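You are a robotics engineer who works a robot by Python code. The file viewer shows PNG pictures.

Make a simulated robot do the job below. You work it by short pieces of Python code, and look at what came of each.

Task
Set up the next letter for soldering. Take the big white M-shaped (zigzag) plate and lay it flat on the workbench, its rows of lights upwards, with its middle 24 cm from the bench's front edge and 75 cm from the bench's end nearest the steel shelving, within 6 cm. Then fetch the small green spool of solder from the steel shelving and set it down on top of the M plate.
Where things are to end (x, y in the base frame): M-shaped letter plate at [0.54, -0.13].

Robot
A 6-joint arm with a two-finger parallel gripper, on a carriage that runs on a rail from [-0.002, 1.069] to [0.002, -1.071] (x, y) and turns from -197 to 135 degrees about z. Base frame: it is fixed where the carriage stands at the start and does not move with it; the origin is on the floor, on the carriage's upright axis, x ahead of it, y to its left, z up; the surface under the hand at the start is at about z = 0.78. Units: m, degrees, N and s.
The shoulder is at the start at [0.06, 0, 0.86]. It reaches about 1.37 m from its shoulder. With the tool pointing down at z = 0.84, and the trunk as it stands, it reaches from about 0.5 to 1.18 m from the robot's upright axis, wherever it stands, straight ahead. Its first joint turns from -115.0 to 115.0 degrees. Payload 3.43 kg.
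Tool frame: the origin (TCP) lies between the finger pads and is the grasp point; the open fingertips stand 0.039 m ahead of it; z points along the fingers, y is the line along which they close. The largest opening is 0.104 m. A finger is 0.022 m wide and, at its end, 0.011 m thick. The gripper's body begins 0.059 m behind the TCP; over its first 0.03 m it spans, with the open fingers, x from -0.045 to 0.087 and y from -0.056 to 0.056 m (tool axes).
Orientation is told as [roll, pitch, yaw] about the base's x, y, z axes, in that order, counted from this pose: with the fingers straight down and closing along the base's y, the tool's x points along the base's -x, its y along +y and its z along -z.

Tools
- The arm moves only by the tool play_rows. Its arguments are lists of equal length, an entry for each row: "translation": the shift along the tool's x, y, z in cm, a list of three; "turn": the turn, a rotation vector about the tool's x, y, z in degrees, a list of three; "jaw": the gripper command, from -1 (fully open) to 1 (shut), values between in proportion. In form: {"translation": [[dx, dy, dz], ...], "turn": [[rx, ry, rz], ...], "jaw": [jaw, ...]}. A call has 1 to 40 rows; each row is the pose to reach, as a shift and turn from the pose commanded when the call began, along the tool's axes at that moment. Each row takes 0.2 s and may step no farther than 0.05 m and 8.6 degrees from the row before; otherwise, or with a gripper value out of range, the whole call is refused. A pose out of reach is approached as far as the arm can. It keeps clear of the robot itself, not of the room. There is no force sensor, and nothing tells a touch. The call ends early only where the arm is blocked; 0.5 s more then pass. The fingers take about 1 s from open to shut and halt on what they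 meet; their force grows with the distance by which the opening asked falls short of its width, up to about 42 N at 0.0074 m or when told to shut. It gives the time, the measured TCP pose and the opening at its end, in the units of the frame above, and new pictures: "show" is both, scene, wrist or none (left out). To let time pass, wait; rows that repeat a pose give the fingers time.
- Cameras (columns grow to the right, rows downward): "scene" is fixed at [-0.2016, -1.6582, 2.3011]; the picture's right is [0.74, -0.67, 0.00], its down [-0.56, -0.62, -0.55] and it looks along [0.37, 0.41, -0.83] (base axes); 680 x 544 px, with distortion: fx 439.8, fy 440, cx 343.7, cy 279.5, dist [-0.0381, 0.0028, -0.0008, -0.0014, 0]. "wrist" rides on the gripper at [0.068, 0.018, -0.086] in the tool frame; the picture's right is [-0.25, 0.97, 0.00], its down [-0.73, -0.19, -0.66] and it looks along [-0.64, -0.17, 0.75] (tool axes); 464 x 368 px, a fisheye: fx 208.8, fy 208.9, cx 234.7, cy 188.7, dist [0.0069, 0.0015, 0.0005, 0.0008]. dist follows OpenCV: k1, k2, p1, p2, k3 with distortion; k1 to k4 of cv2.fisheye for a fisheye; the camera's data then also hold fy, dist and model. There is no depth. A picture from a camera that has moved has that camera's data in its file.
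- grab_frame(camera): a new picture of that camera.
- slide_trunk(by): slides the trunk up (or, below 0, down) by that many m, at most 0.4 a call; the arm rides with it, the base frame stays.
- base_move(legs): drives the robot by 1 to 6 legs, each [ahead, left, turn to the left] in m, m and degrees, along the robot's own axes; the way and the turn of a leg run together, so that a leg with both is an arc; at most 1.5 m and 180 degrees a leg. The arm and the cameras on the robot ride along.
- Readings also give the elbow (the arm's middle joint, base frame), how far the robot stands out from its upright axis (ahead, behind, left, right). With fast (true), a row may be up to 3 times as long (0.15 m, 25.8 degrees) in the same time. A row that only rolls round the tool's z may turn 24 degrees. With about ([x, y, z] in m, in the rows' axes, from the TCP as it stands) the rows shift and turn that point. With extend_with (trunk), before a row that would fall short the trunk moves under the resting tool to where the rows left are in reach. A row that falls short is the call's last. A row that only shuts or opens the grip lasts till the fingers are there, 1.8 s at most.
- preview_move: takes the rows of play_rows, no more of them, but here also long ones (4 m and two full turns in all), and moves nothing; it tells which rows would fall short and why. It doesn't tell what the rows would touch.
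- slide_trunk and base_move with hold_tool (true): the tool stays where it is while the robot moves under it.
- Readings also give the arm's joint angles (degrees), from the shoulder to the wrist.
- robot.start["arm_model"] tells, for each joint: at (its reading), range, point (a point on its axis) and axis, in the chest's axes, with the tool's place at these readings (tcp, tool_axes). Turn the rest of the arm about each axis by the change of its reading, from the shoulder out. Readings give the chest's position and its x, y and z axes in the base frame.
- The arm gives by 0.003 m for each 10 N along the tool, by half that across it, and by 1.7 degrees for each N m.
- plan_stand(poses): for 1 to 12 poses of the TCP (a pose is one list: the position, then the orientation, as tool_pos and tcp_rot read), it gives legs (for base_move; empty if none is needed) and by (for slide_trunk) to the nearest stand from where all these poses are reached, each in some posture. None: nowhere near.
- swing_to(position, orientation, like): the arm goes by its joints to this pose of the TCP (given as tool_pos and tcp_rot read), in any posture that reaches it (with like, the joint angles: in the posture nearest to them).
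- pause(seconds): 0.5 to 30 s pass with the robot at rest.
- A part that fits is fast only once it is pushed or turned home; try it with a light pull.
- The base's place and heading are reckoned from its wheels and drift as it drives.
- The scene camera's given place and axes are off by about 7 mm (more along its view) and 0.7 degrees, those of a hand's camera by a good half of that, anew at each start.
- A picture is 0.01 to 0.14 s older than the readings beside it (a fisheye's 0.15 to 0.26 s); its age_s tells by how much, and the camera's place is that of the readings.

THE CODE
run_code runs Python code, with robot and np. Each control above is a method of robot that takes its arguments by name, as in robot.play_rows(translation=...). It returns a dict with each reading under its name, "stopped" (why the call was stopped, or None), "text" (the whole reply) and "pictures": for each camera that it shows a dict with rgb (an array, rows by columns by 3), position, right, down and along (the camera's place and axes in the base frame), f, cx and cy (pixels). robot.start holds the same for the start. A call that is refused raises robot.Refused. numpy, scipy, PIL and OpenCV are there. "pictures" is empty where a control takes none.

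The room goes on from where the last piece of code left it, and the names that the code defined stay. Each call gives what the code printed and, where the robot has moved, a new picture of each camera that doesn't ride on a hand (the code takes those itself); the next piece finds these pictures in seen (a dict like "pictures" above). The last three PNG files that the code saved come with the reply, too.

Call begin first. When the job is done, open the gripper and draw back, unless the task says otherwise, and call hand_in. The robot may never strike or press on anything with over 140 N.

Request:
begin()

```text
The code runs in /workdir/runs/start0.
clock: 0.0
tool_pos: [0.7872, 0.1394, 1.058]
tcp_rot: [0.1, 0.0, -0.1]
opening: 0.1039
joint angles: [-10.9, 24.0, 0.0, 97.3, 0.0, 58.8, 10.9]
elbow: [0.3774, 0.059, 1.4731]
trunk travel left (down, up): [-0.475, 0.515]
robot x, y, heading: [-0.0013, -0.0028, 0.1]
stands out: [0.85, 0.247, 1.299, 1.301]
chest position: [-0.0004, 0.0001, 0.8589]
chest axes: [[1.0, 0.0, 0.0], [0.0, 1.0, 0.0], [0.0, 0.0, 1.0]]
at 0 s; pictures: scene
```

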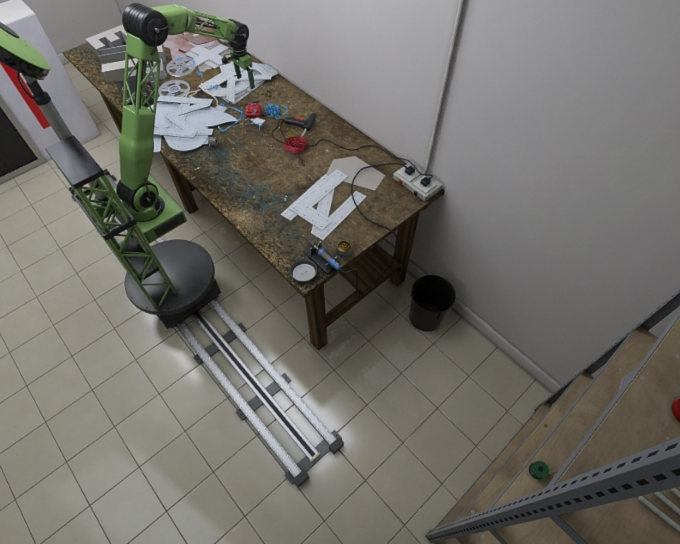

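```python
from PIL import Image
import cv2, json
print({k:v for k,v in robot.start.items() if k not in('pictures',)})
s=robot.grab_frame(camera='scene'); 
print(s.keys())
w=robot.grab_frame(camera='wrist')
def pic(r,c): return r['pictures'][c]
S=pic(s,'scene'); W=pic(w,'wrist')
print({k:v for k,v in S.items() if k!='rgb'}); print({k:v for k,v in W.items() if k!='rgb'})
def save(a,name,k=1,box=None):
    a=np.asarray(a)
    if box: a=a[box[1]:box[3],box[0]:box[2]]
    Image.fromarray(a.astype(np.uint8)).resize((int(a.shape[1]*k),int(a.shape[0]*k)),Image.LANCZOS).save(name)
save(S['rgb'],'a.png',4,(60,0,360,220))
save(W['rgb'],'b.png',2.5)
save(S['rgb'],'c.png',2)
```

```text
{'stopped': None, 'text': 'clock: 0.0\ntool_pos: [0.7872, 0.1394, 1.058]\ntcp_rot: [0.1, 0.0, -0.1]\nopening: 0.1039\njoint angles: [-10.9, 24.0, 0.0, 97.3, 0.0, 58.8, 10.9]\nelbow: [0.3774, 0.059, 1.4731]\ntrunk travel left (down, up): [-0.475, 0.515]\nrobot x, y, heading: [-0.0013, -0.0028, 0.1]\nstands out: [0.85, 0.247, 1.299, 1.301]\nchest position: [-0.0004, 0.0001, 0.8589]\nchest axes: [[1.0, 0.0, 0.0], [0.0, 1.0, 0.0], [0.0, 0.0, 1.0]]', 'clock': 0.0, 'tool_pos': [0.7872, 0.1394, 1.058], 'tcp_rot': [0.1, 0.0, -0.1], 'opening': 0.1039, 'joint angles': [-10.9, 24.0, 0.0, 97.3, 0.0, 58.8, 10.9], 'elbow': [0.3774, 0.059, 1.4731], 'trunk travel left (down, up)': [-0.475, 0.515], 'robot x, y, heading': [-0.0013, -0.0028, 0.1], 'stands out': [0.85, 0.247, 1.299, 1.301], 'chest position': [-0.0004, 0.0001, 0.8589], 'chest axes': [[1.0, 0.0, 0.0], [0.0, 1.0, 0.0], [0.0, 0.0, 1.0]], 'arm_model': {'at': [-10.87, 23.98, 0.0, 97.26, 0.0, 58.76, 10.87], 'range': [[-112.0, 112.0], [-18.0, 155.0], [0.0, 0.0], [2.0, 147.0], [-164.0, 164.0], [-115.0, 115.0], [-172.0, 172.0]], 'point': [[0.06, 0.0, -0.1], [0.06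, 0.0, 0.0], [0.1426, 0.0159, 0.1891], [0.3771, 0.0609, 0.6116], [0.5243, 0.0892, 0.5749], [0.787, 0.1396, 0.4127], [0.787, 0.1396, 0.3427]], 'axis': [[0.0, 0.0, -1.0], [-0.1886, 0.9821, 0.0], [0.0, 0.0, 0.0], [-0.1886, 0.9821, 0.0], [0.8396, 0.1613, -0.5187], [-0.1886, 0.982, 0.0], [0.0001, 0.0, -1.0]], 'slides': [False, False, False, False, False, False, False], 'tcp': [0.787, 0.1396, 0.1982], 'tool_axes': [[-1.0, 0.0, -0.0001], [0.0, 1.0, 0.0], [0.0001, 0.0, -1.0]]}}
dict_keys(['stopped', 'text', 'taken', 'pictures'])
{'position': array([-0.2016, -1.6582,  2.3011]), 'right': array([ 0.7421, -0.6703,  0.    ]), 'down': array([-0.5583, -0.6181, -0.5535]), 'along': array([ 0.371 ,  0.4107, -0.8329]), 'f': 439.8, 'cx': 343.7, 'cy': 279.5, 'fy': 440.0, 'dist': array([-0.0381,  0.0028, -0.0008, -0.0014,  0.    ]), 'model': 'radial', 'age_s': 0.052}
{'position': array([0.7184, 0.1584, 1.145 ]), 'right': array([ 0.2519,  0.9678, -0.0014]), 'down': array([ 0.73  , -0.1889,  0.6568]), 'along': array([ 0.6353, -0.1665, -0.7541]), 'f': 208.8, 'cx': 234.7, 'cy': 188.7, 'fy': 208.9, 'dist': array([0.0069, 0.0015, 0.0005, 0.0008]), 'model': 'fisheye', 'age_s': 0.21}
at 0 s; pictures: a.png, b.png, c.png
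```

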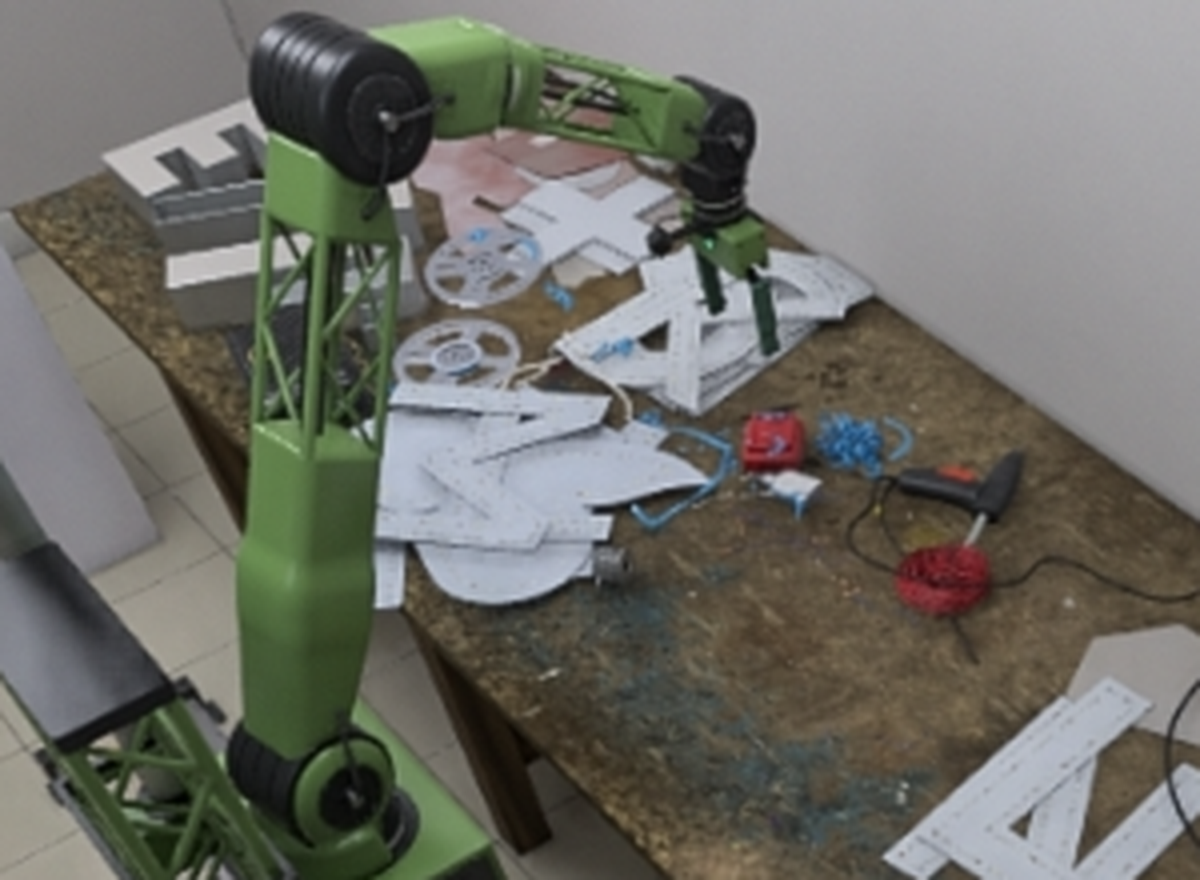

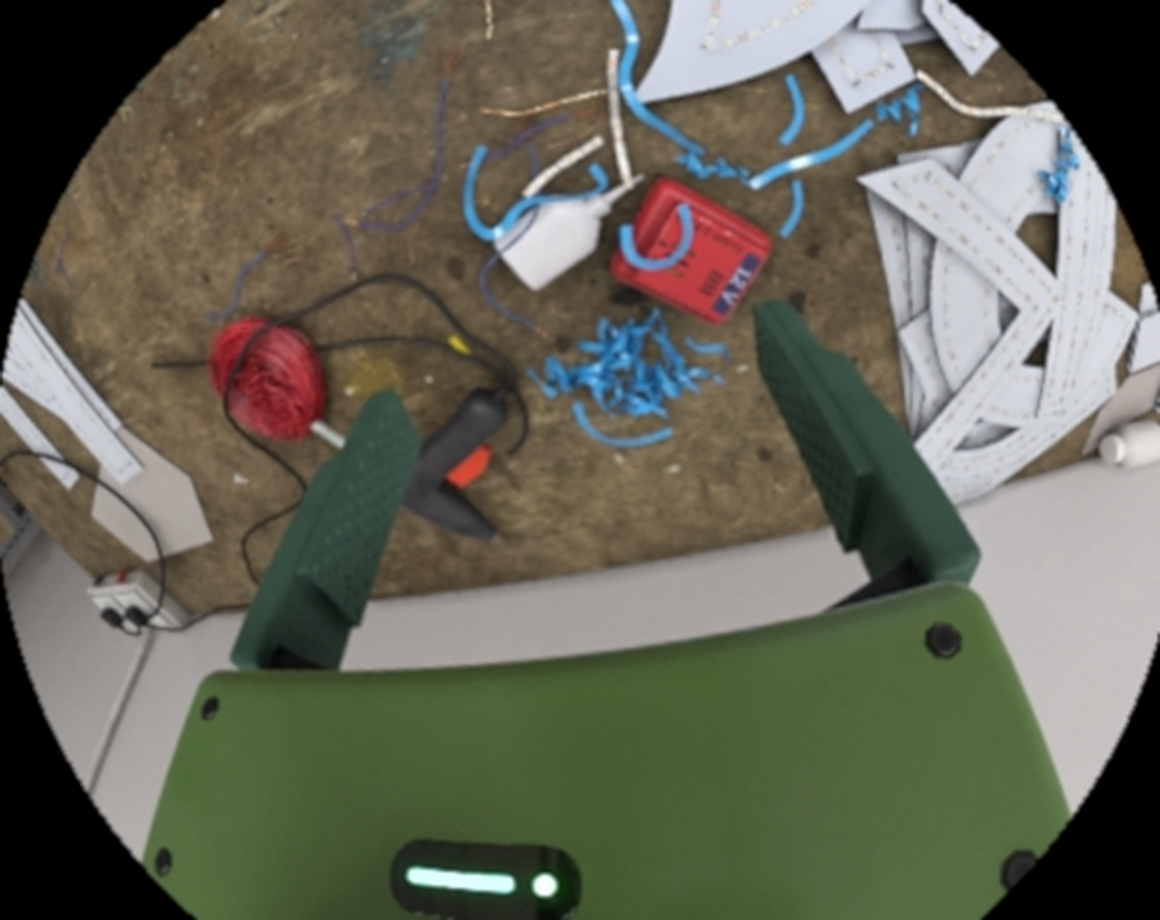

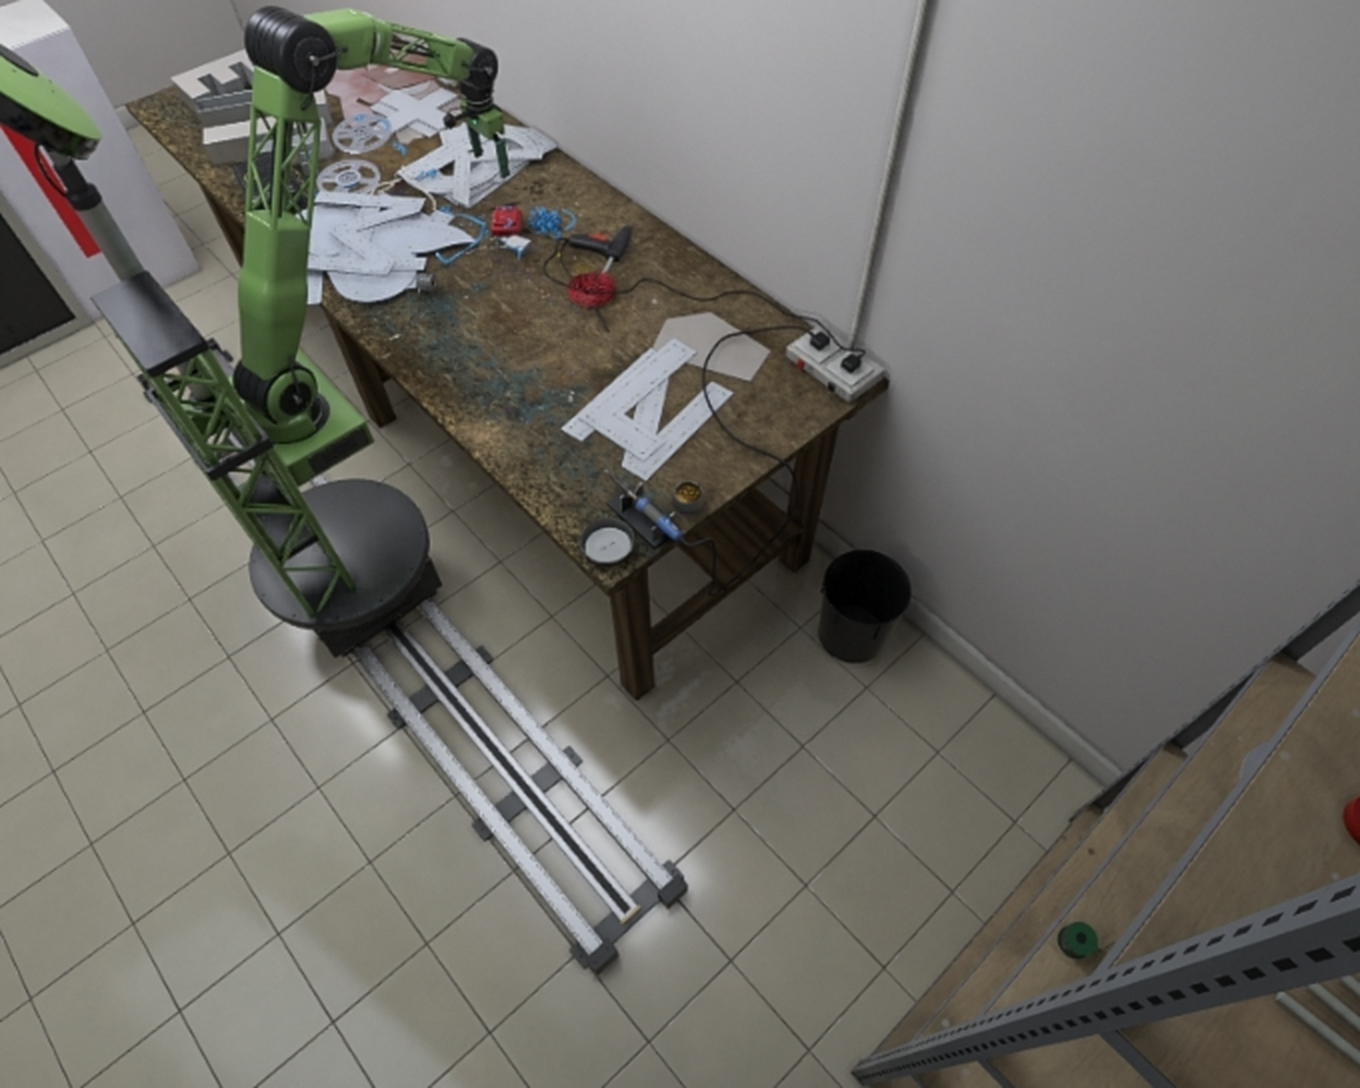

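```python
from scipy.spatial.transform import Rotation as Rot
def proj(C,P):
    P=np.asarray(P,float); sh=P.shape[:-1]; P=P.reshape(-1,3)-C['position']
    x=P@C['right']; y=P@C['down']; z=P@C['along']; d=C['dist']
    if C['model']=='fisheye':
        r=np.hypot(x,y)+1e-12; t=np.arctan2(r,z)
        td=t*(1+d[0]*t**2+d[1]*t**4+d[2]*t**6+d[3]*t**8)
        u=C['f']*td*x/r+C['cx']; v=C['fy']*td*y/r+C['cy']
    else:
        a=x/z;b=y/z;r2=a*a+b*b;k=1+d[0]*r2+d[1]*r2**2+d[4]*r2**3
        u=C['f']*(a*k+2*d[2]*a*b+d[3]*(r2+2*a*a))+C['cx']; v=C['fy']*(b*k+d[2]*(r2+2*b*b)+2*d[3]*a*b)+C['cy']
        u=np.where(z>0,u,-1e4)
    return np.stack([u,v],-1).reshape(*sh,2)
def ray(C,u,v):
    K=np.array([[C['f'],0,C['cx']],[0,C['fy'],C['cy']],[0,0,1.]])
    if C['model']=='fisheye':
        a=(u-C['cx'])/C['f'];b=(v-C['cy'])/C['fy'];td=np.hypot(a,b)+1e-12;t=td;d=C['dist']
        for _ in range(30): t=td/(1+d[0]*t**2+d[1]*t**4+d[2]*t**6+d[3]*t**8)
        r=np.sin(t)*a/td*C['right']+np.sin(t)*b/td*C['down']+np.cos(t)*C['along']
    else:
        p=cv2.undistortPoints(np.array([[[u,v]]],float),K,np.array(C['dist'],float))[0,0]
        r=p[0]*C['right']+p[1]*C['down']+C['along']
    return r/np.linalg.norm(r)
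def hit(C,u,v,z):
    r=ray(C,u,v); return C['position']+r*(z-C['position'][2])/r[2]
def tri(obs):
    A=np.zeros((3,3));b=np.zeros(3)
    for C,u,v in obs:
        r=ray(C,u,v);M=np.eye(3)-np.outer(r,r);A+=M;b+=M@C['position']
    p=np.linalg.solve(A,b)
    return p,[np.round(proj(C,p)-[u,v],1) for C,u,v in obs]
def ortho(C,z,xr,yr,res=0.001,name=None,grid=0.05):
    # picture: up = +x, left = +y
    xs=np.arange(xr[1],xr[0],-res); ys=np.arange(yr[1],yr[0],-res)
    X,Y=np.meshgrid(xs,ys,indexing='ij')
    uv=proj(C,np.stack([X,Y,np.full_like(X,z)],-1)).astype(np.float32)
    im=cv2.remap(np.ascontiguousarray(C['rgb']),uv[...,0],uv[...,1],cv2.INTER_CUBIC)
    if grid:
        ov=im.copy()
        for x in np.arange(np.ceil(xr[0]/grid)*grid,xr[1],grid):
            r=int(round((xr[1]-x)/res)); cv2.line(ov,(0,r),(im.shape[1],r),(255,255,0),1)
        for y in np.arange(np.ceil(yr[0]/grid)*grid,yr[1],grid):
            c=int(round((yr[1]-y)/res)); cv2.line(ov,(c,0),(c,im.shape[0]),(255,255,0),1)
        im=cv2.addWeighted(im,0.75,ov,0.25,0)
        for x in np.arange(np.ceil(xr[0]/grid)*grid,xr[1],grid):
            r=int(round((xr[1]-x)/res)); cv2.putText(im,'%.2f'%x,(0,r-2),0,0.4,(255,0,0),1)
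        for y in np.arange(np.ceil(yr[0]/grid)*grid,yr[1],grid):
            c=int(round((yr[1]-y)/res)); cv2.putText(im,'%.2f'%y,(c+1,12),0,0.4,(255,0,0),1)
    if name: Image.fromarray(im).save(name)
    return im
S0=S;W0=W
ortho(S,0.78,(0.1,1.3),(-1.0,1.0),0.0015,'a.png',0.1)
R0=np.diag([-1.,1,-1])
def Rm(rpy): return Rot.from_euler('xyz',rpy,degrees=True).as_matrix()@R0
def rpy(R): return Rot.from_matrix(R@R0.T).as_euler('xyz',degrees=True)
st={'pos':np.array(robot.start['tool_pos']),'rot':np.array(robot.start['tcp_rot']),'jaw':-1,'r':robot.start}
def upd(r):
    st['pos']=np.array(r['tool_pos']);st['rot']=np.array(r['tcp_rot']);st['r']=r
def rep(r):
    print({k:r.get(k) for k in('clock','stopped','tool_pos','tcp_rot','opening','joint angles','elbow','robot x, y, heading','chest position')})
```

```text
at 0 s; pictures: a.png
```

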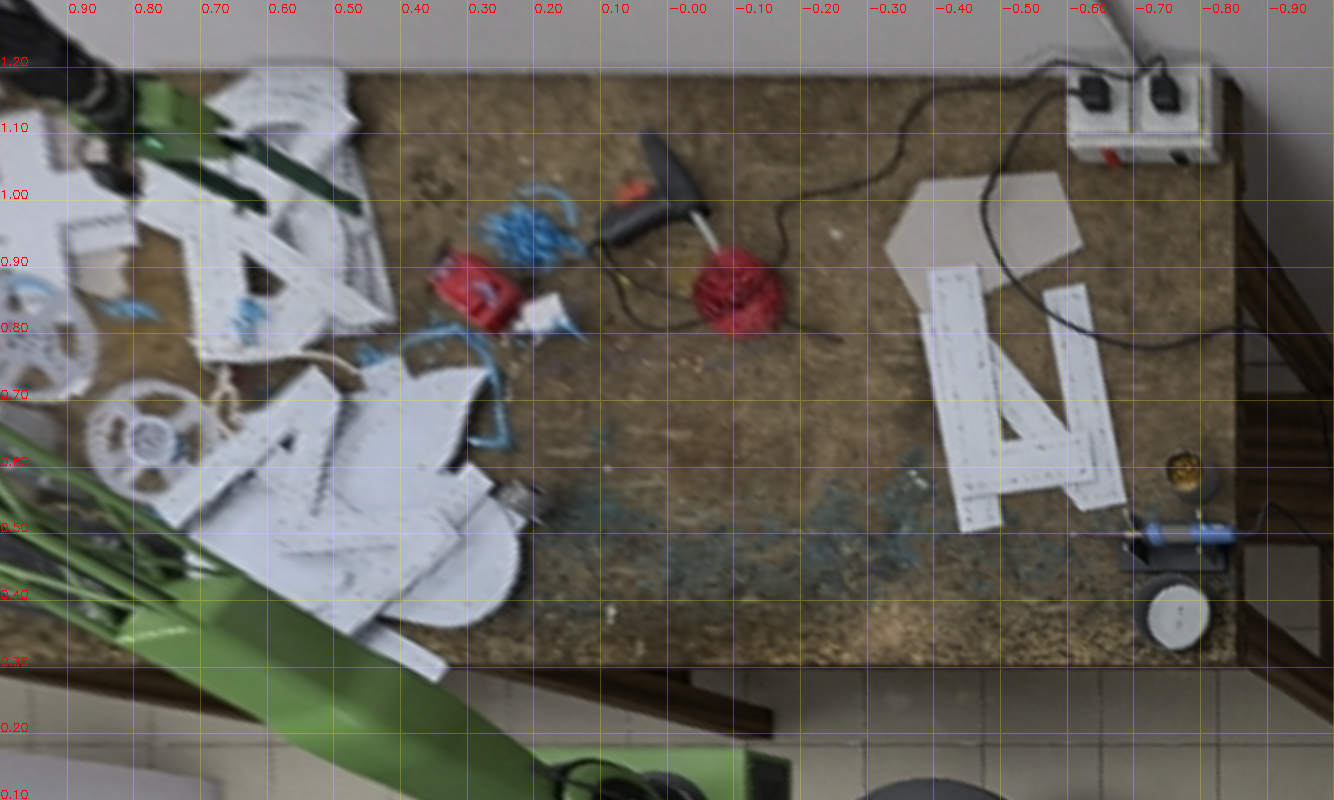

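```python
cmd={'p':st['pos'].copy(),'R':Rm(st['rot'])}
def sync():
    cmd['p']=st['pos'].copy();cmd['R']=Rm(st['rot'])
def rows_for(wps,step=0.03,astep=6,jaw=None,ease=True):
    p0,Ra=cmd['p'],cmd['R'];T=[];U=[];J=[];p=p0;R=Ra
    j=st['jaw'] if jaw is None else jaw
    for (q,Q) in wps:
        q=np.array(q,float); Q=R if Q is None else (Rm(Q) if np.ndim(Q)==1 else Q)
        rv=Rot.from_matrix(R.T@Q).as_rotvec()
        n=max(1,int(np.ceil(max(np.linalg.norm(q-p)/step,np.degrees(np.linalg.norm(rv))/astep))))
        if ease and n>=3:
            w=np.ones(n+2);w[[0,-1]]=0.33;w[[1,-2]]=0.67;fs=np.cumsum(w)/w.sum()
        else: fs=np.arange(1,n+1)/n
        for f in fs:
            pp=p+(q-p)*f;RR=R@Rot.from_rotvec(rv*f).as_matrix()
            T.append((Ra.T@(pp-p0)*100).tolist());U.append(Rot.from_matrix(Ra.T@RR).as_rotvec(degrees=True).tolist());J.append(j)
        p,R=q,Q
    return T,U,J,p,R
def go(p,rot=None,step=0.03,astep=6,jaw=None,show='none',quiet=False,wps=None,ease=True):
    T,U,J,pe,Re=rows_for(wps or [(p,rot)],step,astep,jaw,ease)
    if jaw is not None: st['jaw']=jaw
    p0,Ra=cmd['p'].copy(),cmd['R'].copy()
    P=[p0+Ra@np.array(t)/100 for t in T];Q=[Ra@Rot.from_rotvec(u,degrees=True).as_matrix() for u in U]
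    i=0
    while i<len(P):
        k=min(len(P),i+40);pc,Rc=cmd['p'],cmd['R']
        t=[(Rc.T@(x-pc)*100).tolist() for x in P[i:k]];u=[Rot.from_matrix(Rc.T@x).as_rotvec(degrees=True).tolist() for x in Q[i:k]]
        kw={} if show=='none' or k<len(P) else {'show':show}
        r=robot.play_rows(translation=t,turn=u,jaw=J[i:k],**kw);upd(r)
        cmd['p'],cmd['R']=P[k-1],Q[k-1]
        if r['stopped']:
            print('STOPPED',r['text']);sync();return r
        i=k
    if not quiet: rep(r)
    return r
def prev(p,rot=None,wps=None):
    T,U,J,_,_=rows_for(wps or [(p,rot)],0.1,20,ease=False)
    r=robot.preview_move(translation=T,turn=U,jaw=J);print(r['text']);return r
def grip(j,n=1):
    st['jaw']=j
    r=robot.play_rows(translation=[[0,0,0]]*n,turn=[[0,0,0]]*n,jaw=[j]*n);upd(r);rep(r);return r
def wr():
    import time; time.sleep(0.3)
    return robot.grab_frame(camera='wrist')['pictures']['wrist']
def sc(): return robot.grab_frame(camera='scene')['pictures']['scene']
prev([0.45,0.55,1.10],[0,15,0])
r=go([0.45,0.55,1.10],[0,15,0])
W1=wr();save(W1['rgb'],'a.png',2.5);print(W1['position'],W1['along'])
ortho(W1,0.80,(0.2,0.9),(0.15,0.95),0.0007,'b.png')
```

```text
would fall short: row 1, 2, 3, 4, 5, 6 (row 1: the arm would meet the robot's body; short by 0.076 m and 2.0 degrees; no clear posture reaches the last pose from here; with extend_with the robot looks for a place from which the rows are in reach)
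{'clock': 0.7, 'stopped': None, 'tool_pos': [0.7783, 0.1497, 1.0575], 'tcp_rot': [0.1, 0.0, -0.1], 'opening': 0.1039, 'joint angles': [-11.8, 23.5, 0.0, 98.1, -0.1, 58.4, 11.8], 'elbow': [0.3696, 0.0659, 1.4749], 'robot x, y, heading': [-0.0013, -0.0028, 0.1], 'chest position': [-0.0004, 0.0001, 0.8589]}
[0.7109 0.1689 1.1456] [ 0.6365 -0.1659 -0.7532]
at 1 s; pictures: scene, a.png, b.png
```

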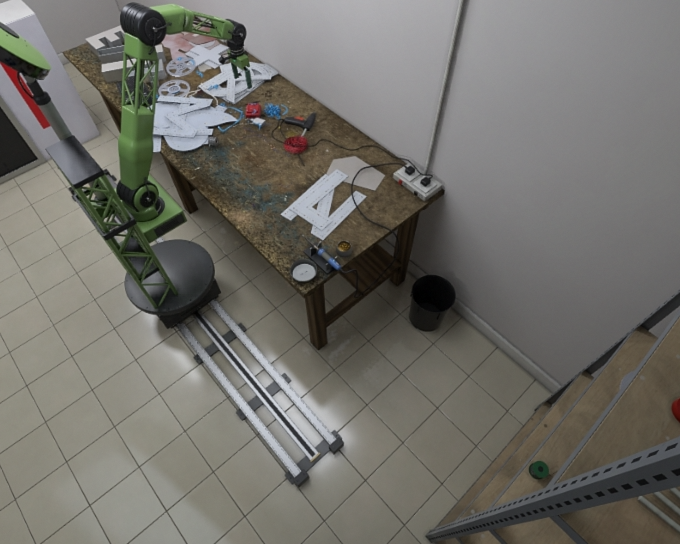

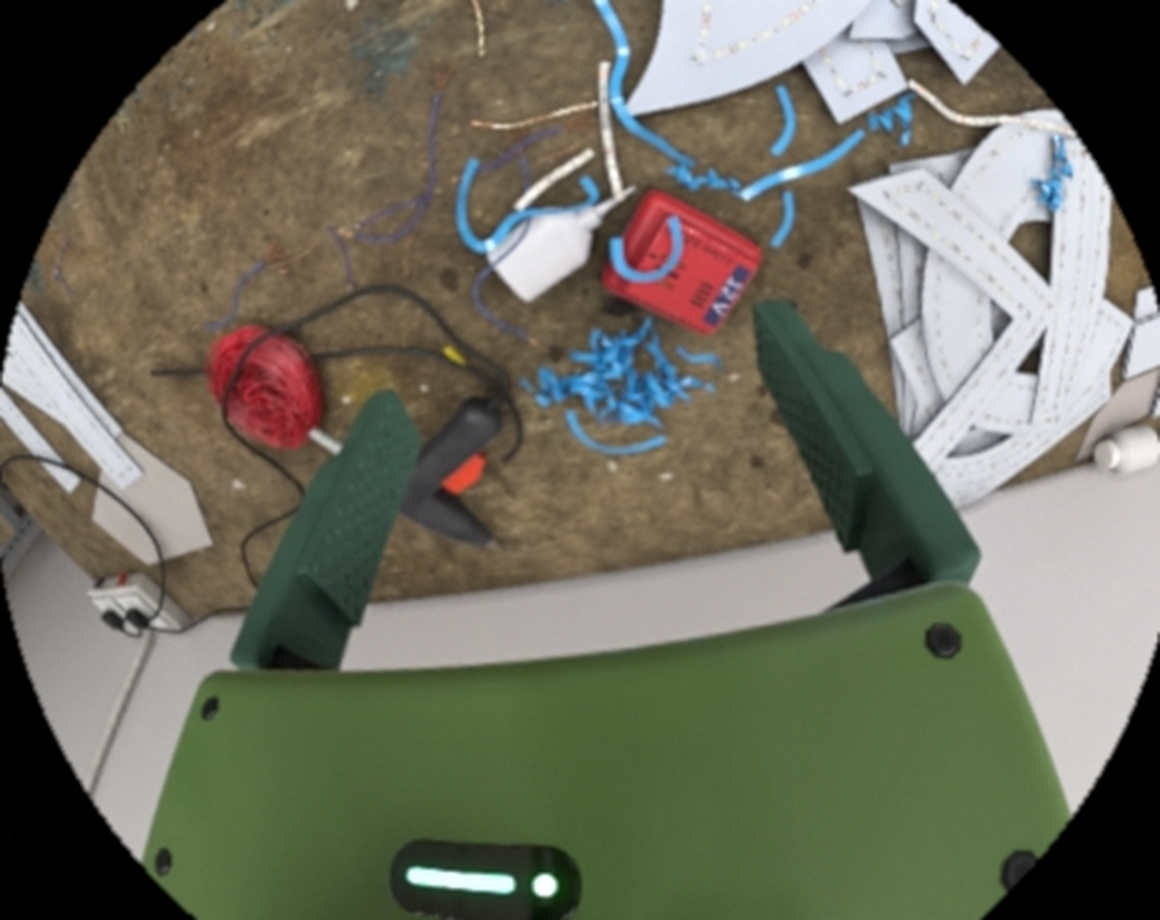

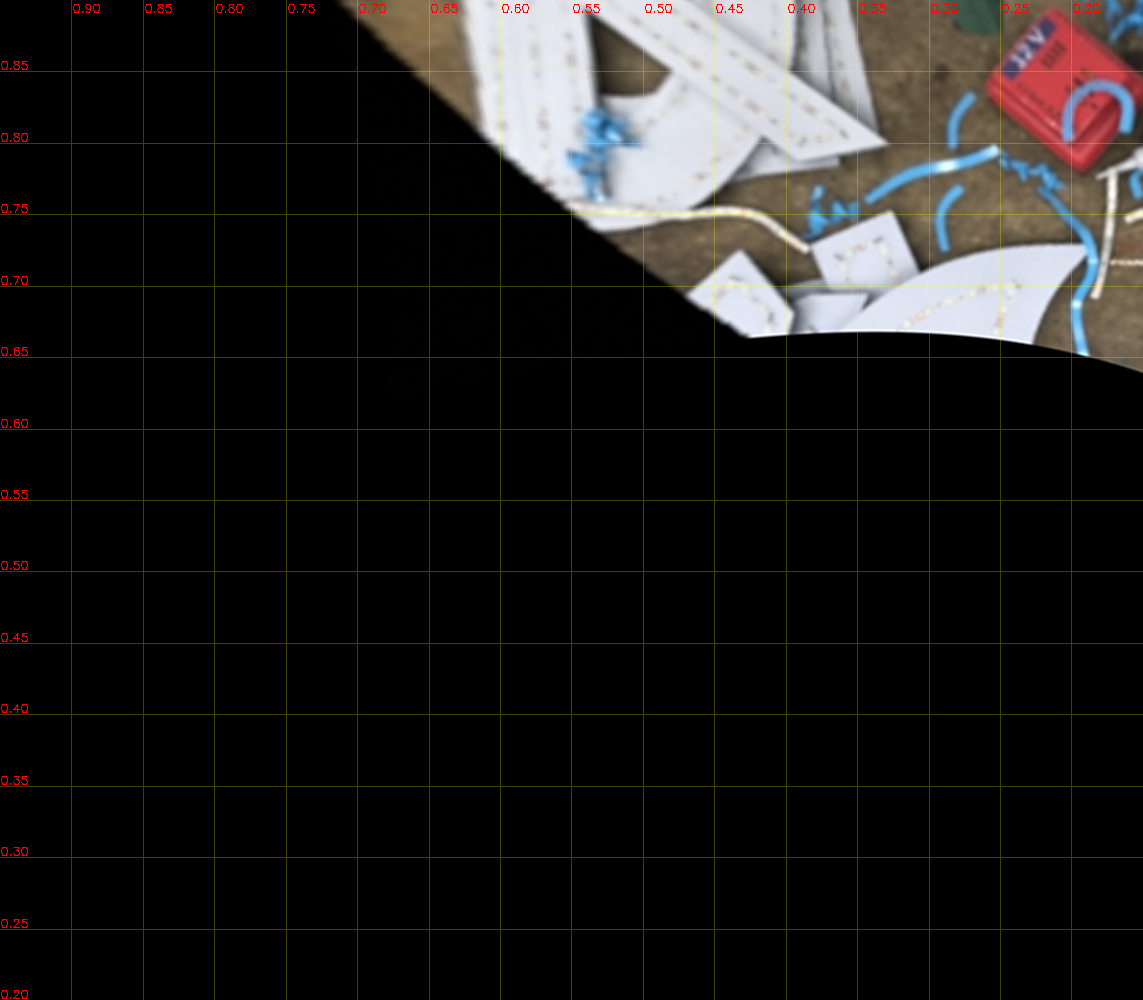

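```python
print(r['text'])
sync()
for p,ro in [([0.78,0.3,1.06],[0,0,0]),([0.70,0.14,1.06],[0,0,0]),([0.6,0.14,1.06],[0,0,0]),([0.6,0.55,1.06],[0,0,0]),([0.78,0.55,1.06],[0,0,0]),([0.6,0.14,0.9],[0,0,0]),([0.78,0.0,1.06],[0,0,0]),([0.6,0.0,1.06],[0,0,0]),([0.78,0.14,1.06],[0,30,0]),([0.78,0.14,1.06],[0,-30,0])]:
    print(p,ro);prev(p,ro)
S1=sc();save(S1['rgb'],'a.png',4,(0,0,280,340))
```

```text
clock: 0.7
tool_pos: [0.7783, 0.1497, 1.0575]
tcp_rot: [0.1, 0.0, -0.1]
opening: 0.1039
joint angles: [-11.8, 23.5, 0.0, 98.1, -0.1, 58.4, 11.8]
elbow: [0.3696, 0.0659, 1.4749]
out of reach, approached as far as the arm can: row 2 (row 2: the arm would meet the robot's body; short by 0.018 m and 0.0 degrees)
joints allow a turn about the tool's z of: [160.0, -180.0]
trunk travel left (down, up): [-0.475, 0.515]
robot x, y, heading: [-0.0013, -0.0028, 0.1]
stands out: [0.842, 0.247, 1.299, 1.301]
chest position: [-0.0004, 0.0001, 0.8589]
chest axes: [[1.0, 0.0, 0.0], [0.0, 1.0, 0.0], [0.0, 0.0, 1.0]]
[0.78, 0.3, 1.06] [0, 0, 0]
would fall short: row 1, 2 (row 1: the arm would meet the robot's body; short by 0.075 m and 0.0 degrees; no clear posture reaches the last pose from here; with extend_with the robot looks for a place from which the rows are in reach)
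[0.7, 0.14, 1.06] [0, 0, 0]
would fall short: row 1 (row 1: the arm would meet the robot's body; short by 0.078 m and 0.0 degrees; the last pose is in reach with the trunk moved by 0.05 m; with extend_with the robot looks for a place from which the rows are in reach)
[0.6, 0.14, 1.06] [0, 0, 0]
would fall short: row 1, 2 (row 1: the arm would meet the robot's body; short by 0.089 m and 0.0 degrees; the last pose is in reach with the trunk moved by 0.05 m; with extend_with the robot looks for a place from which the rows are in reach)
[0.6, 0.55, 1.06] [0, 0, 0]
would fall short: row 1, 2, 3, 4, 5 (row 1: the arm would meet the robot's body; short by 0.087 m and 0.0 degrees; no clear posture reaches the last pose from here; with extend_with the robot looks for a place from which the rows are in reach)
[0.78, 0.55, 1.06] [0, 0, 0]
would fall short: row 1, 2, 3, 4, 5 (row 1: the arm would meet the robot's body; short by 0.08 m and 0.0 degrees; no clear posture reaches the last pose from here; with extend_with the robot looks for a place from which the rows are in reach)
[0.6, 0.14, 0.9] [0, 0, 0]
would fall short: row 1, 2, 3 (row 1: the arm would meet the robot's body; short by 0.079 m and 0.0 degrees; the last pose is in reach with the trunk moved by 0.05 m; with extend_with the robot looks for a place from which the rows are in reach)
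[0.78, 0.0, 1.06] [0, 0, 0]
every row is in reach
[0.6, 0.0, 1.06] [0, 0, 0]
every row is in reach
[0.78, 0.14, 1.06] [0, 30, 0]
every row is in reach
[0.78, 0.14, 1.06] [0, -30, 0]
would fall short: row 1, 2 (row 1: the arm would meet the robot's body; short by 0.006 m and 16.0 degrees; the last pose is in reach with the trunk moved by 0.05 m; with extend_with the robot looks for a place from which the rows are in reach)
at 1 s; pictures: scene, a.png
```

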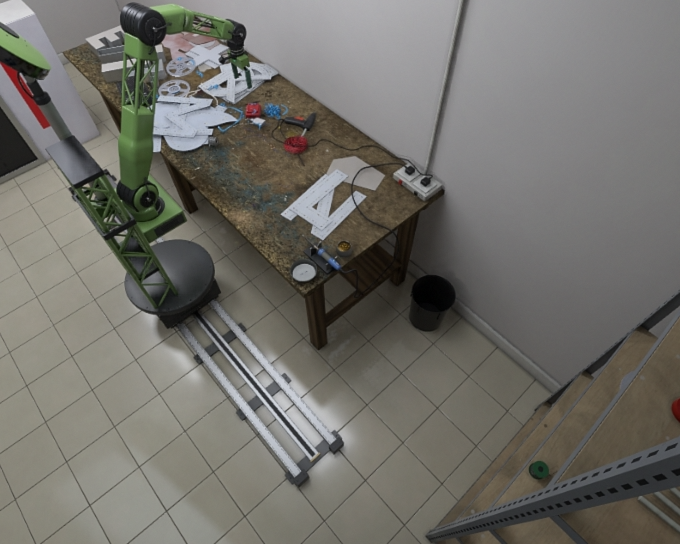

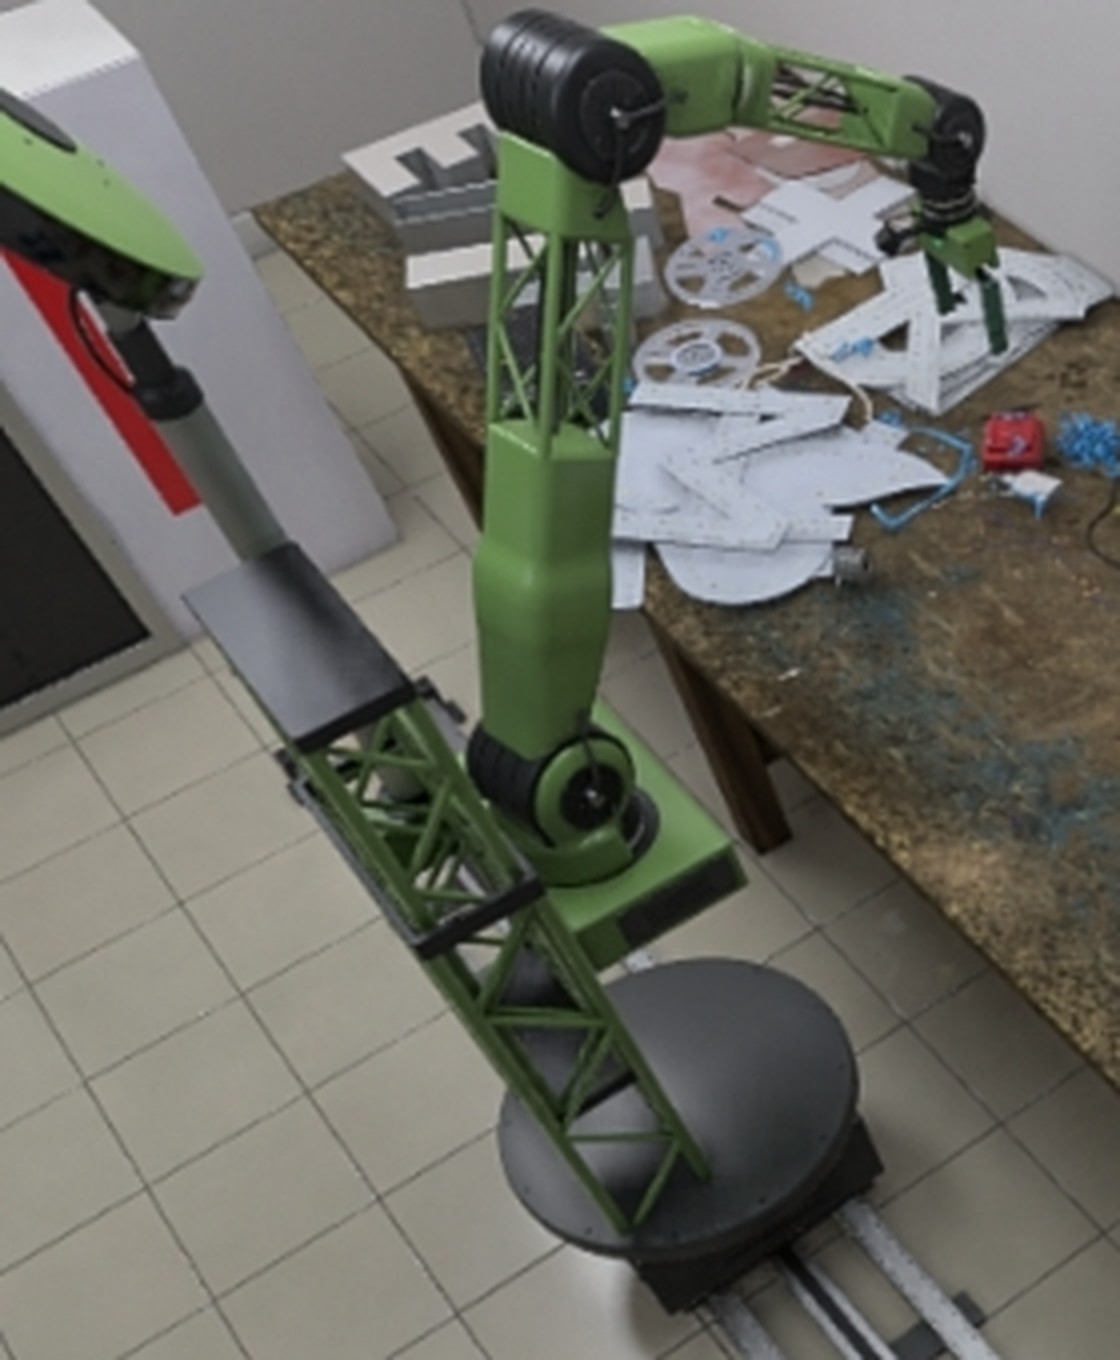

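```python
_go=go
def go(p,rot=None,**k):
    r=_go(p,rot,**k)
    if 'out of reach' in r['text'] or np.linalg.norm(st['pos']-cmd['p'])>0.01:
        print('SHORT:',r['text']); sync()
    return r
r=robot.slide_trunk(by=0.15);upd(r);sync();rep(r)
for p,ro in [([0.78,0.3,1.2],[0,0,0]),([0.78,0.55,1.2],[0,0,0]),([0.5,0.55,1.15],[0,0,0]),([0.78,-0.55,1.2],[0,0,0]),([0.5,0.0,1.1],[0,0,0]),([0.4,0.0,1.1],[0,0,0]),([0.4,0.0,0.85],[0,0,0])]:
    print(p,ro);prev(p,ro)
print(robot.plan_stand(poses=[[0.45,0.5,1.1,0,15,0]])['text'])
```

```text
{'clock': 3.1, 'stopped': None, 'tool_pos': [0.7784, 0.1487, 1.2083], 'tcp_rot': [0.1, 0.0, -0.1], 'opening': 0.1039, 'joint angles': [-11.8, 23.4, 0.0, 98.0, 0.0, 58.7, 11.8], 'elbow': [0.3719, 0.0639, 1.6231], 'robot x, y, heading': [-0.0013, -0.0028, 0.1], 'chest position': [0.0003, -0.0013, 1.0088]}
[0.78, 0.3, 1.2] [0, 0, 0]
would fall short: row 2 (row 2: the arm would meet the robot's body; short by 0.021 m and 0.0 degrees; no clear posture reaches the last pose from here; it does with the tool turned by [0.0, 15.0, 0.0] degrees about the base axes; with extend_with the robot looks for a place from which the rows are in reach)
[0.78, 0.55, 1.2] [0, 0, 0]
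would fall short: row 2, 3, 4, 5 (row 2: the arm would meet the robot's body; short by 0.03 m and 0.0 degrees; no clear posture reaches the last pose from here; with extend_with the robot looks for a place from which the rows are in reach)
[0.5, 0.55, 1.15] [0, 0, 0]
would fall short: row 2, 3, 4, 5 (row 2: the arm would meet the robot's body; short by 0.07 m and 0.0 degrees; no clear posture reaches the last pose from here; with extend_with the robot looks for a place from which the rows are in reach)
[0.78, -0.55, 1.2] [0, 0, 0]
would fall short: row 5, 6, 7 (row 5: the arm would meet the robot's body; short by 0.071 m and 0.0 degrees; no clear posture reaches the last pose from here; with extend_with the robot looks for a place from which the rows are in reach)
[0.5, 0.0, 1.1] [0, 0, 0]
every row is in reach
[0.4, 0.0, 1.1] [0, 0, 0]
would fall short: row 5 (row 5: joint 3 at its end (1 is at the shoulder); short by 0.017 m and 0.0 degrees; the last pose is in reach with the trunk moved by -0.05 m; with extend_with the robot looks for a place from which the rows are in reach)
[0.4, 0.0, 0.85] [0, 0, 0]
would fall short: row 5, 6 (row 5: joint 3 at its end (1 is at the shoulder); short by 0.059 m and 0.0 degrees; the last pose is in reach with the trunk moved by -0.3 m; with extend_with the robot looks for a place from which the rows are in reach)
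legs: [[0.0001, -0.0732, 0.0], [0.0, 0.0, -15.0]]
by: 0.0
at 3 s; pictures: scene
```

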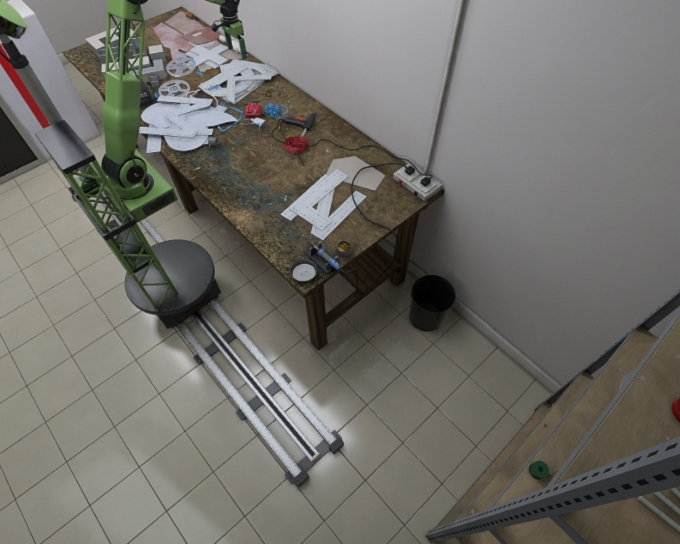

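```python
S2=sc();save(S2['rgb'],'a.png',8,(125,70,255,175))
go([0.55,0.0,1.2],[0,0,0])
r=robot.base_move(legs=[[0,0.42,0]]);upd(r);sync();rep(r)
prev([0.48,0.42,1.15],[0,20,0])
go([0.48,0.42,1.15],[0,20,0])
W1=wr();save(W1['rgb'],'b.png',2.5);print(W1['position'],W1['along'])
ortho(W1,0.80,(0.15,0.9),(0.05,0.85),0.0007,'c.png')
```

```text
{'clock': 6.0, 'stopped': None, 'tool_pos': [0.5495, 0.0007, 1.2029], 'tcp_rot': [0.2, 0.5, -0.1], 'opening': 0.1039, 'joint angles': [0.0, 6.0, 0.0, 125.8, 0.1, 48.6, -0.1], 'elbow': [0.181, 0.0014, 1.6899], 'robot x, y, heading': [-0.0013, -0.0028, 0.1], 'chest position': [0.0004, -0.0013, 1.0088]}
{'clock': 8.9, 'stopped': None, 'tool_pos': [0.5504, 0.4119, 1.2023], 'tcp_rot': [0.1, 0.5, -0.1], 'opening': 0.1039, 'joint angles': [0.0, 6.1, 0.0, 125.8, 0.1, 48.7, 0.0], 'elbow': [0.1757, 0.4127, 1.6918], 'robot x, y, heading': [-0.0042, 0.4104, -0.2], 'chest position': [-0.0012, 0.4118, 1.0077]}
every row is in reach
{'clock': 10.5, 'stopped': None, 'tool_pos': [0.4792, 0.4202, 1.1517], 'tcp_rot': [-0.2, 20.1, -0.1], 'opening': 0.1039, 'joint angles': [-1.0, 10.1, 0.0, 130.6, 0.3, 59.4, 0.7], 'elbow': [0.225, 0.4147, 1.6803], 'robot x, y, heading': [-0.0042, 0.4108, -0.2], 'chest position': [-0.0012, 0.4121, 1.0077]}
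[0.4445 0.4379 1.2565] [ 0.3374 -0.167  -0.9264]
at 10 s; pictures: scene, a.png, b.png, c.png
```

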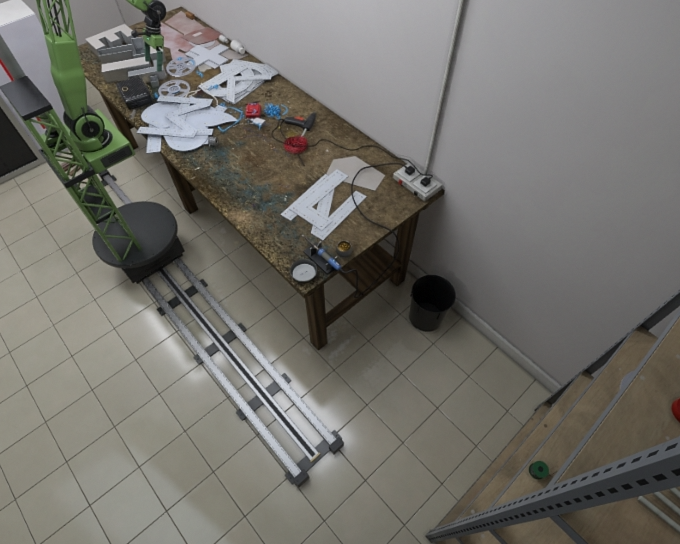

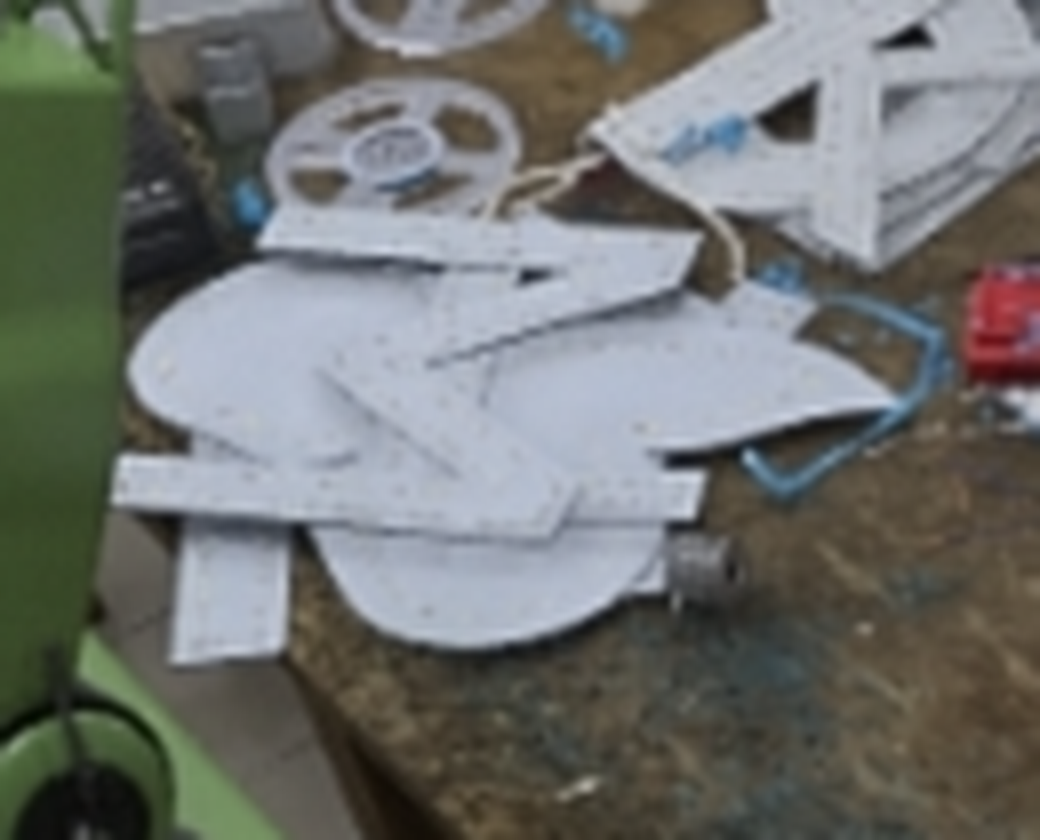

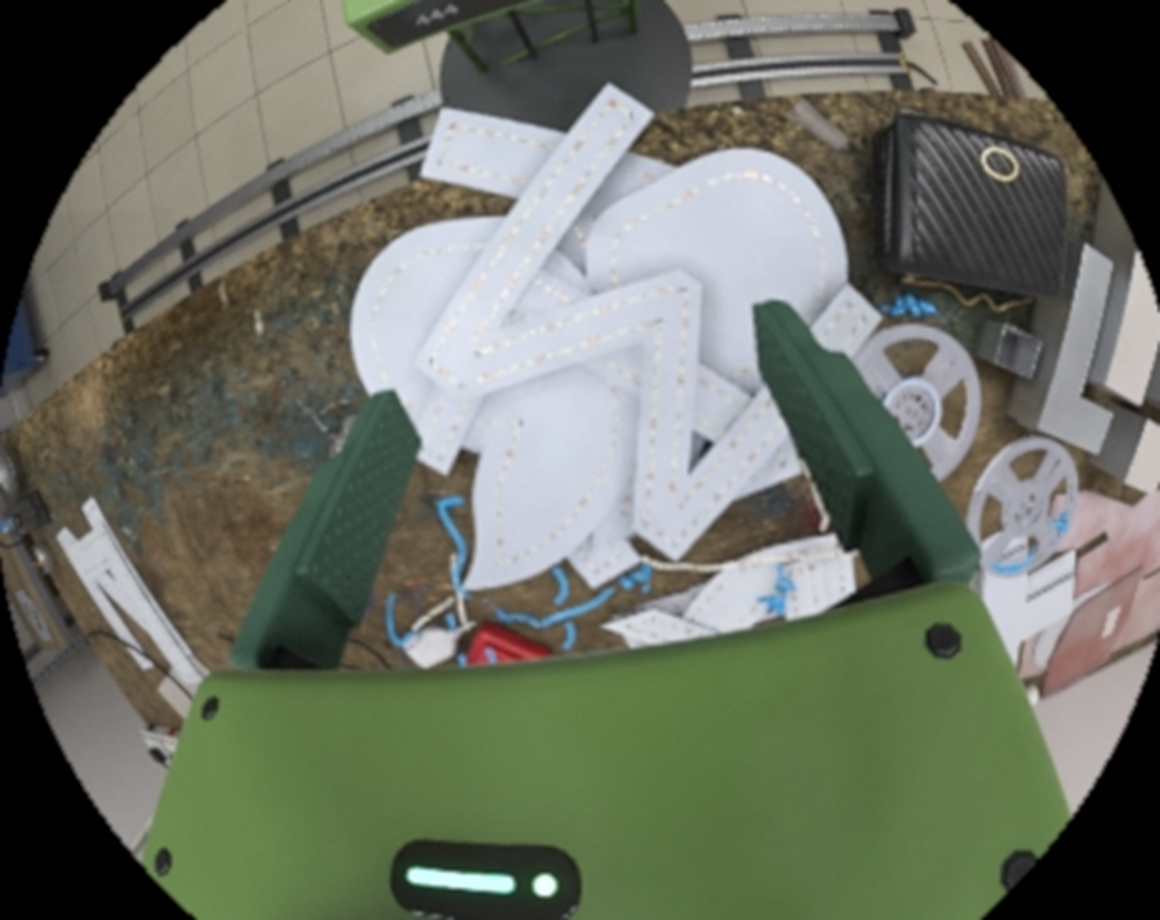

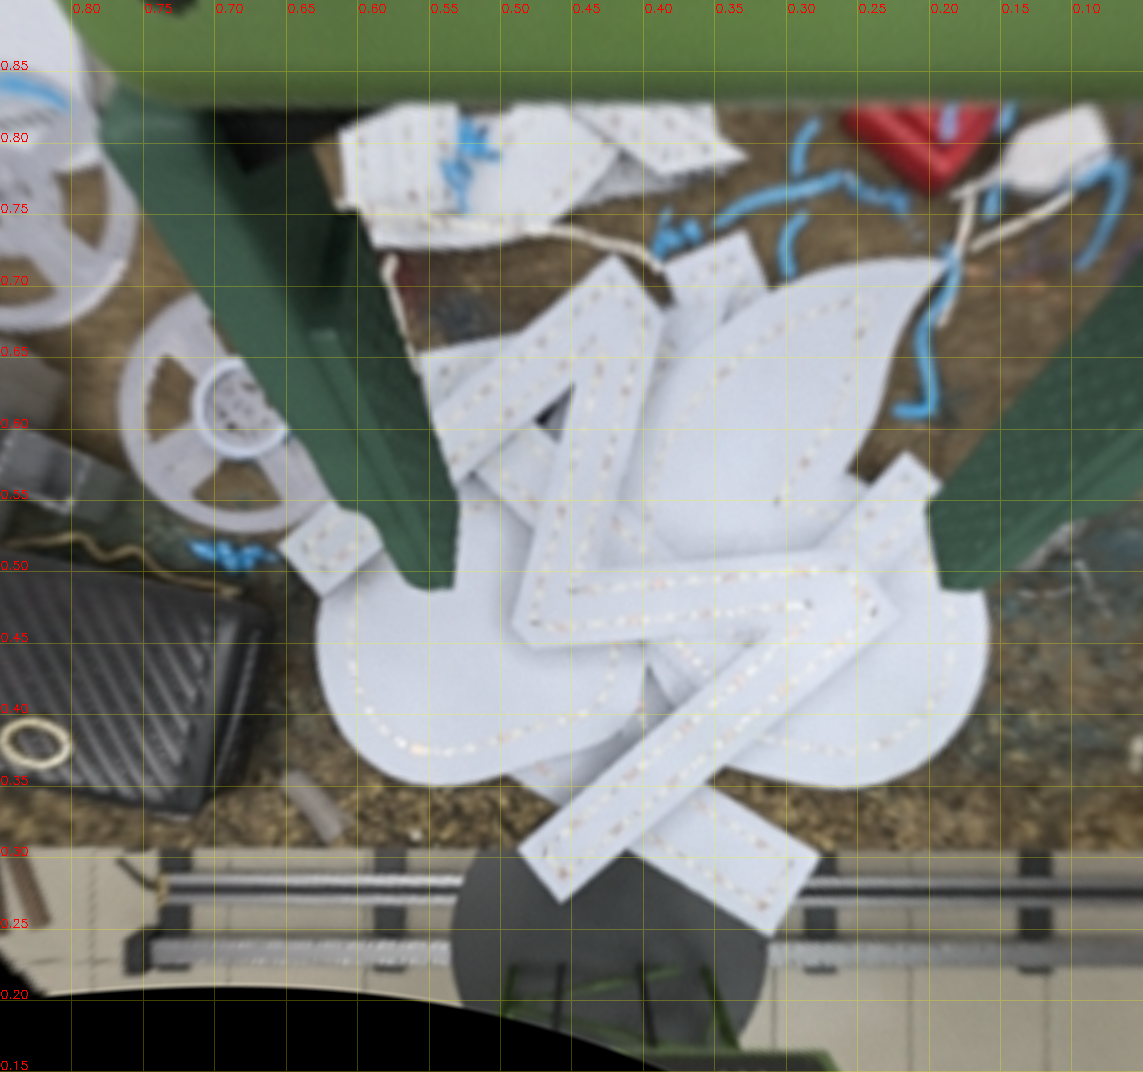

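```python
V=[W1]
for p,ro in [([0.47,0.36,0.98],[0,10,0]),([0.47,0.50,0.98],[0,10,0]),([0.60,0.50,0.98],[0,10,0]),([0.60,0.36,0.98],[0,10,0])]:
    prev(p,ro)
    go(p,ro); robot.pause(seconds=0.5); V.append(wr())
save(np.vstack([np.hstack([V[1]['rgb'],V[2]['rgb']]),np.hstack([V[4]['rgb'],V[3]['rgb']])]),'a.png',1.7)
```

```text
every row is in reach
{'clock': 12.7, 'stopped': None, 'tool_pos': [0.469, 0.3601, 0.9796], 'tcp_rot': [0.1, 10.1, 0.0], 'opening': 0.1039, 'joint angles': [6.7, 22.3, 0.0, 145.1, -2.6, 22.7, -4.1], 'elbow': [0.3618, 0.3748, 1.6317], 'robot x, y, heading': [-0.0042, 0.4108, -0.2], 'chest position': [-0.0013, 0.4122, 1.0077]}
every row is in reach
{'clock': 14.9, 'stopped': None, 'tool_pos': [0.4704, 0.5006, 0.9795], 'tcp_rot': [0.1, 10.1, -0.1], 'opening': 0.1039, 'joint angles': [-11.2, 22.4, 0.0, 144.3, 5.0, 23.3, 6.4], 'elbow': [0.3615, 0.4684, 1.6285], 'robot x, y, heading': [-0.0042, 0.4108, -0.2], 'chest position': [-0.0013, 0.4123, 1.0077]}
every row is in reach
{'clock': 17.7, 'stopped': None, 'tool_pos': [0.6007, 0.5001, 0.9806], 'tcp_rot': [0.2, 10.1, -0.1], 'opening': 0.1039, 'joint angles': [-8.6, 27.8, 0.0, 129.3, 3.0, 33.0, 6.0], 'elbow': [0.4175, 0.4654, 1.5972], 'robot x, y, heading': [-0.0042, 0.4108, -0.2], 'chest position': [-0.0013, 0.4123, 1.0077]}
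every row is in reach
{'clock': 20.7, 'stopped': None, 'tool_pos': [0.5979, 0.3575, 0.981], 'tcp_rot': [0.2, 10.1, -0.1], 'opening': 0.1039, 'joint angles': [5.3, 27.5, 0.0, 129.9, -1.5, 32.7, -3.9], 'elbow': [0.4169, 0.376, 1.6022], 'robot x, y, heading': [-0.0042, 0.4108, -0.2], 'chest position': [-0.0014, 0.4122, 1.0077]}
at 21 s; pictures: scene, a.png
```

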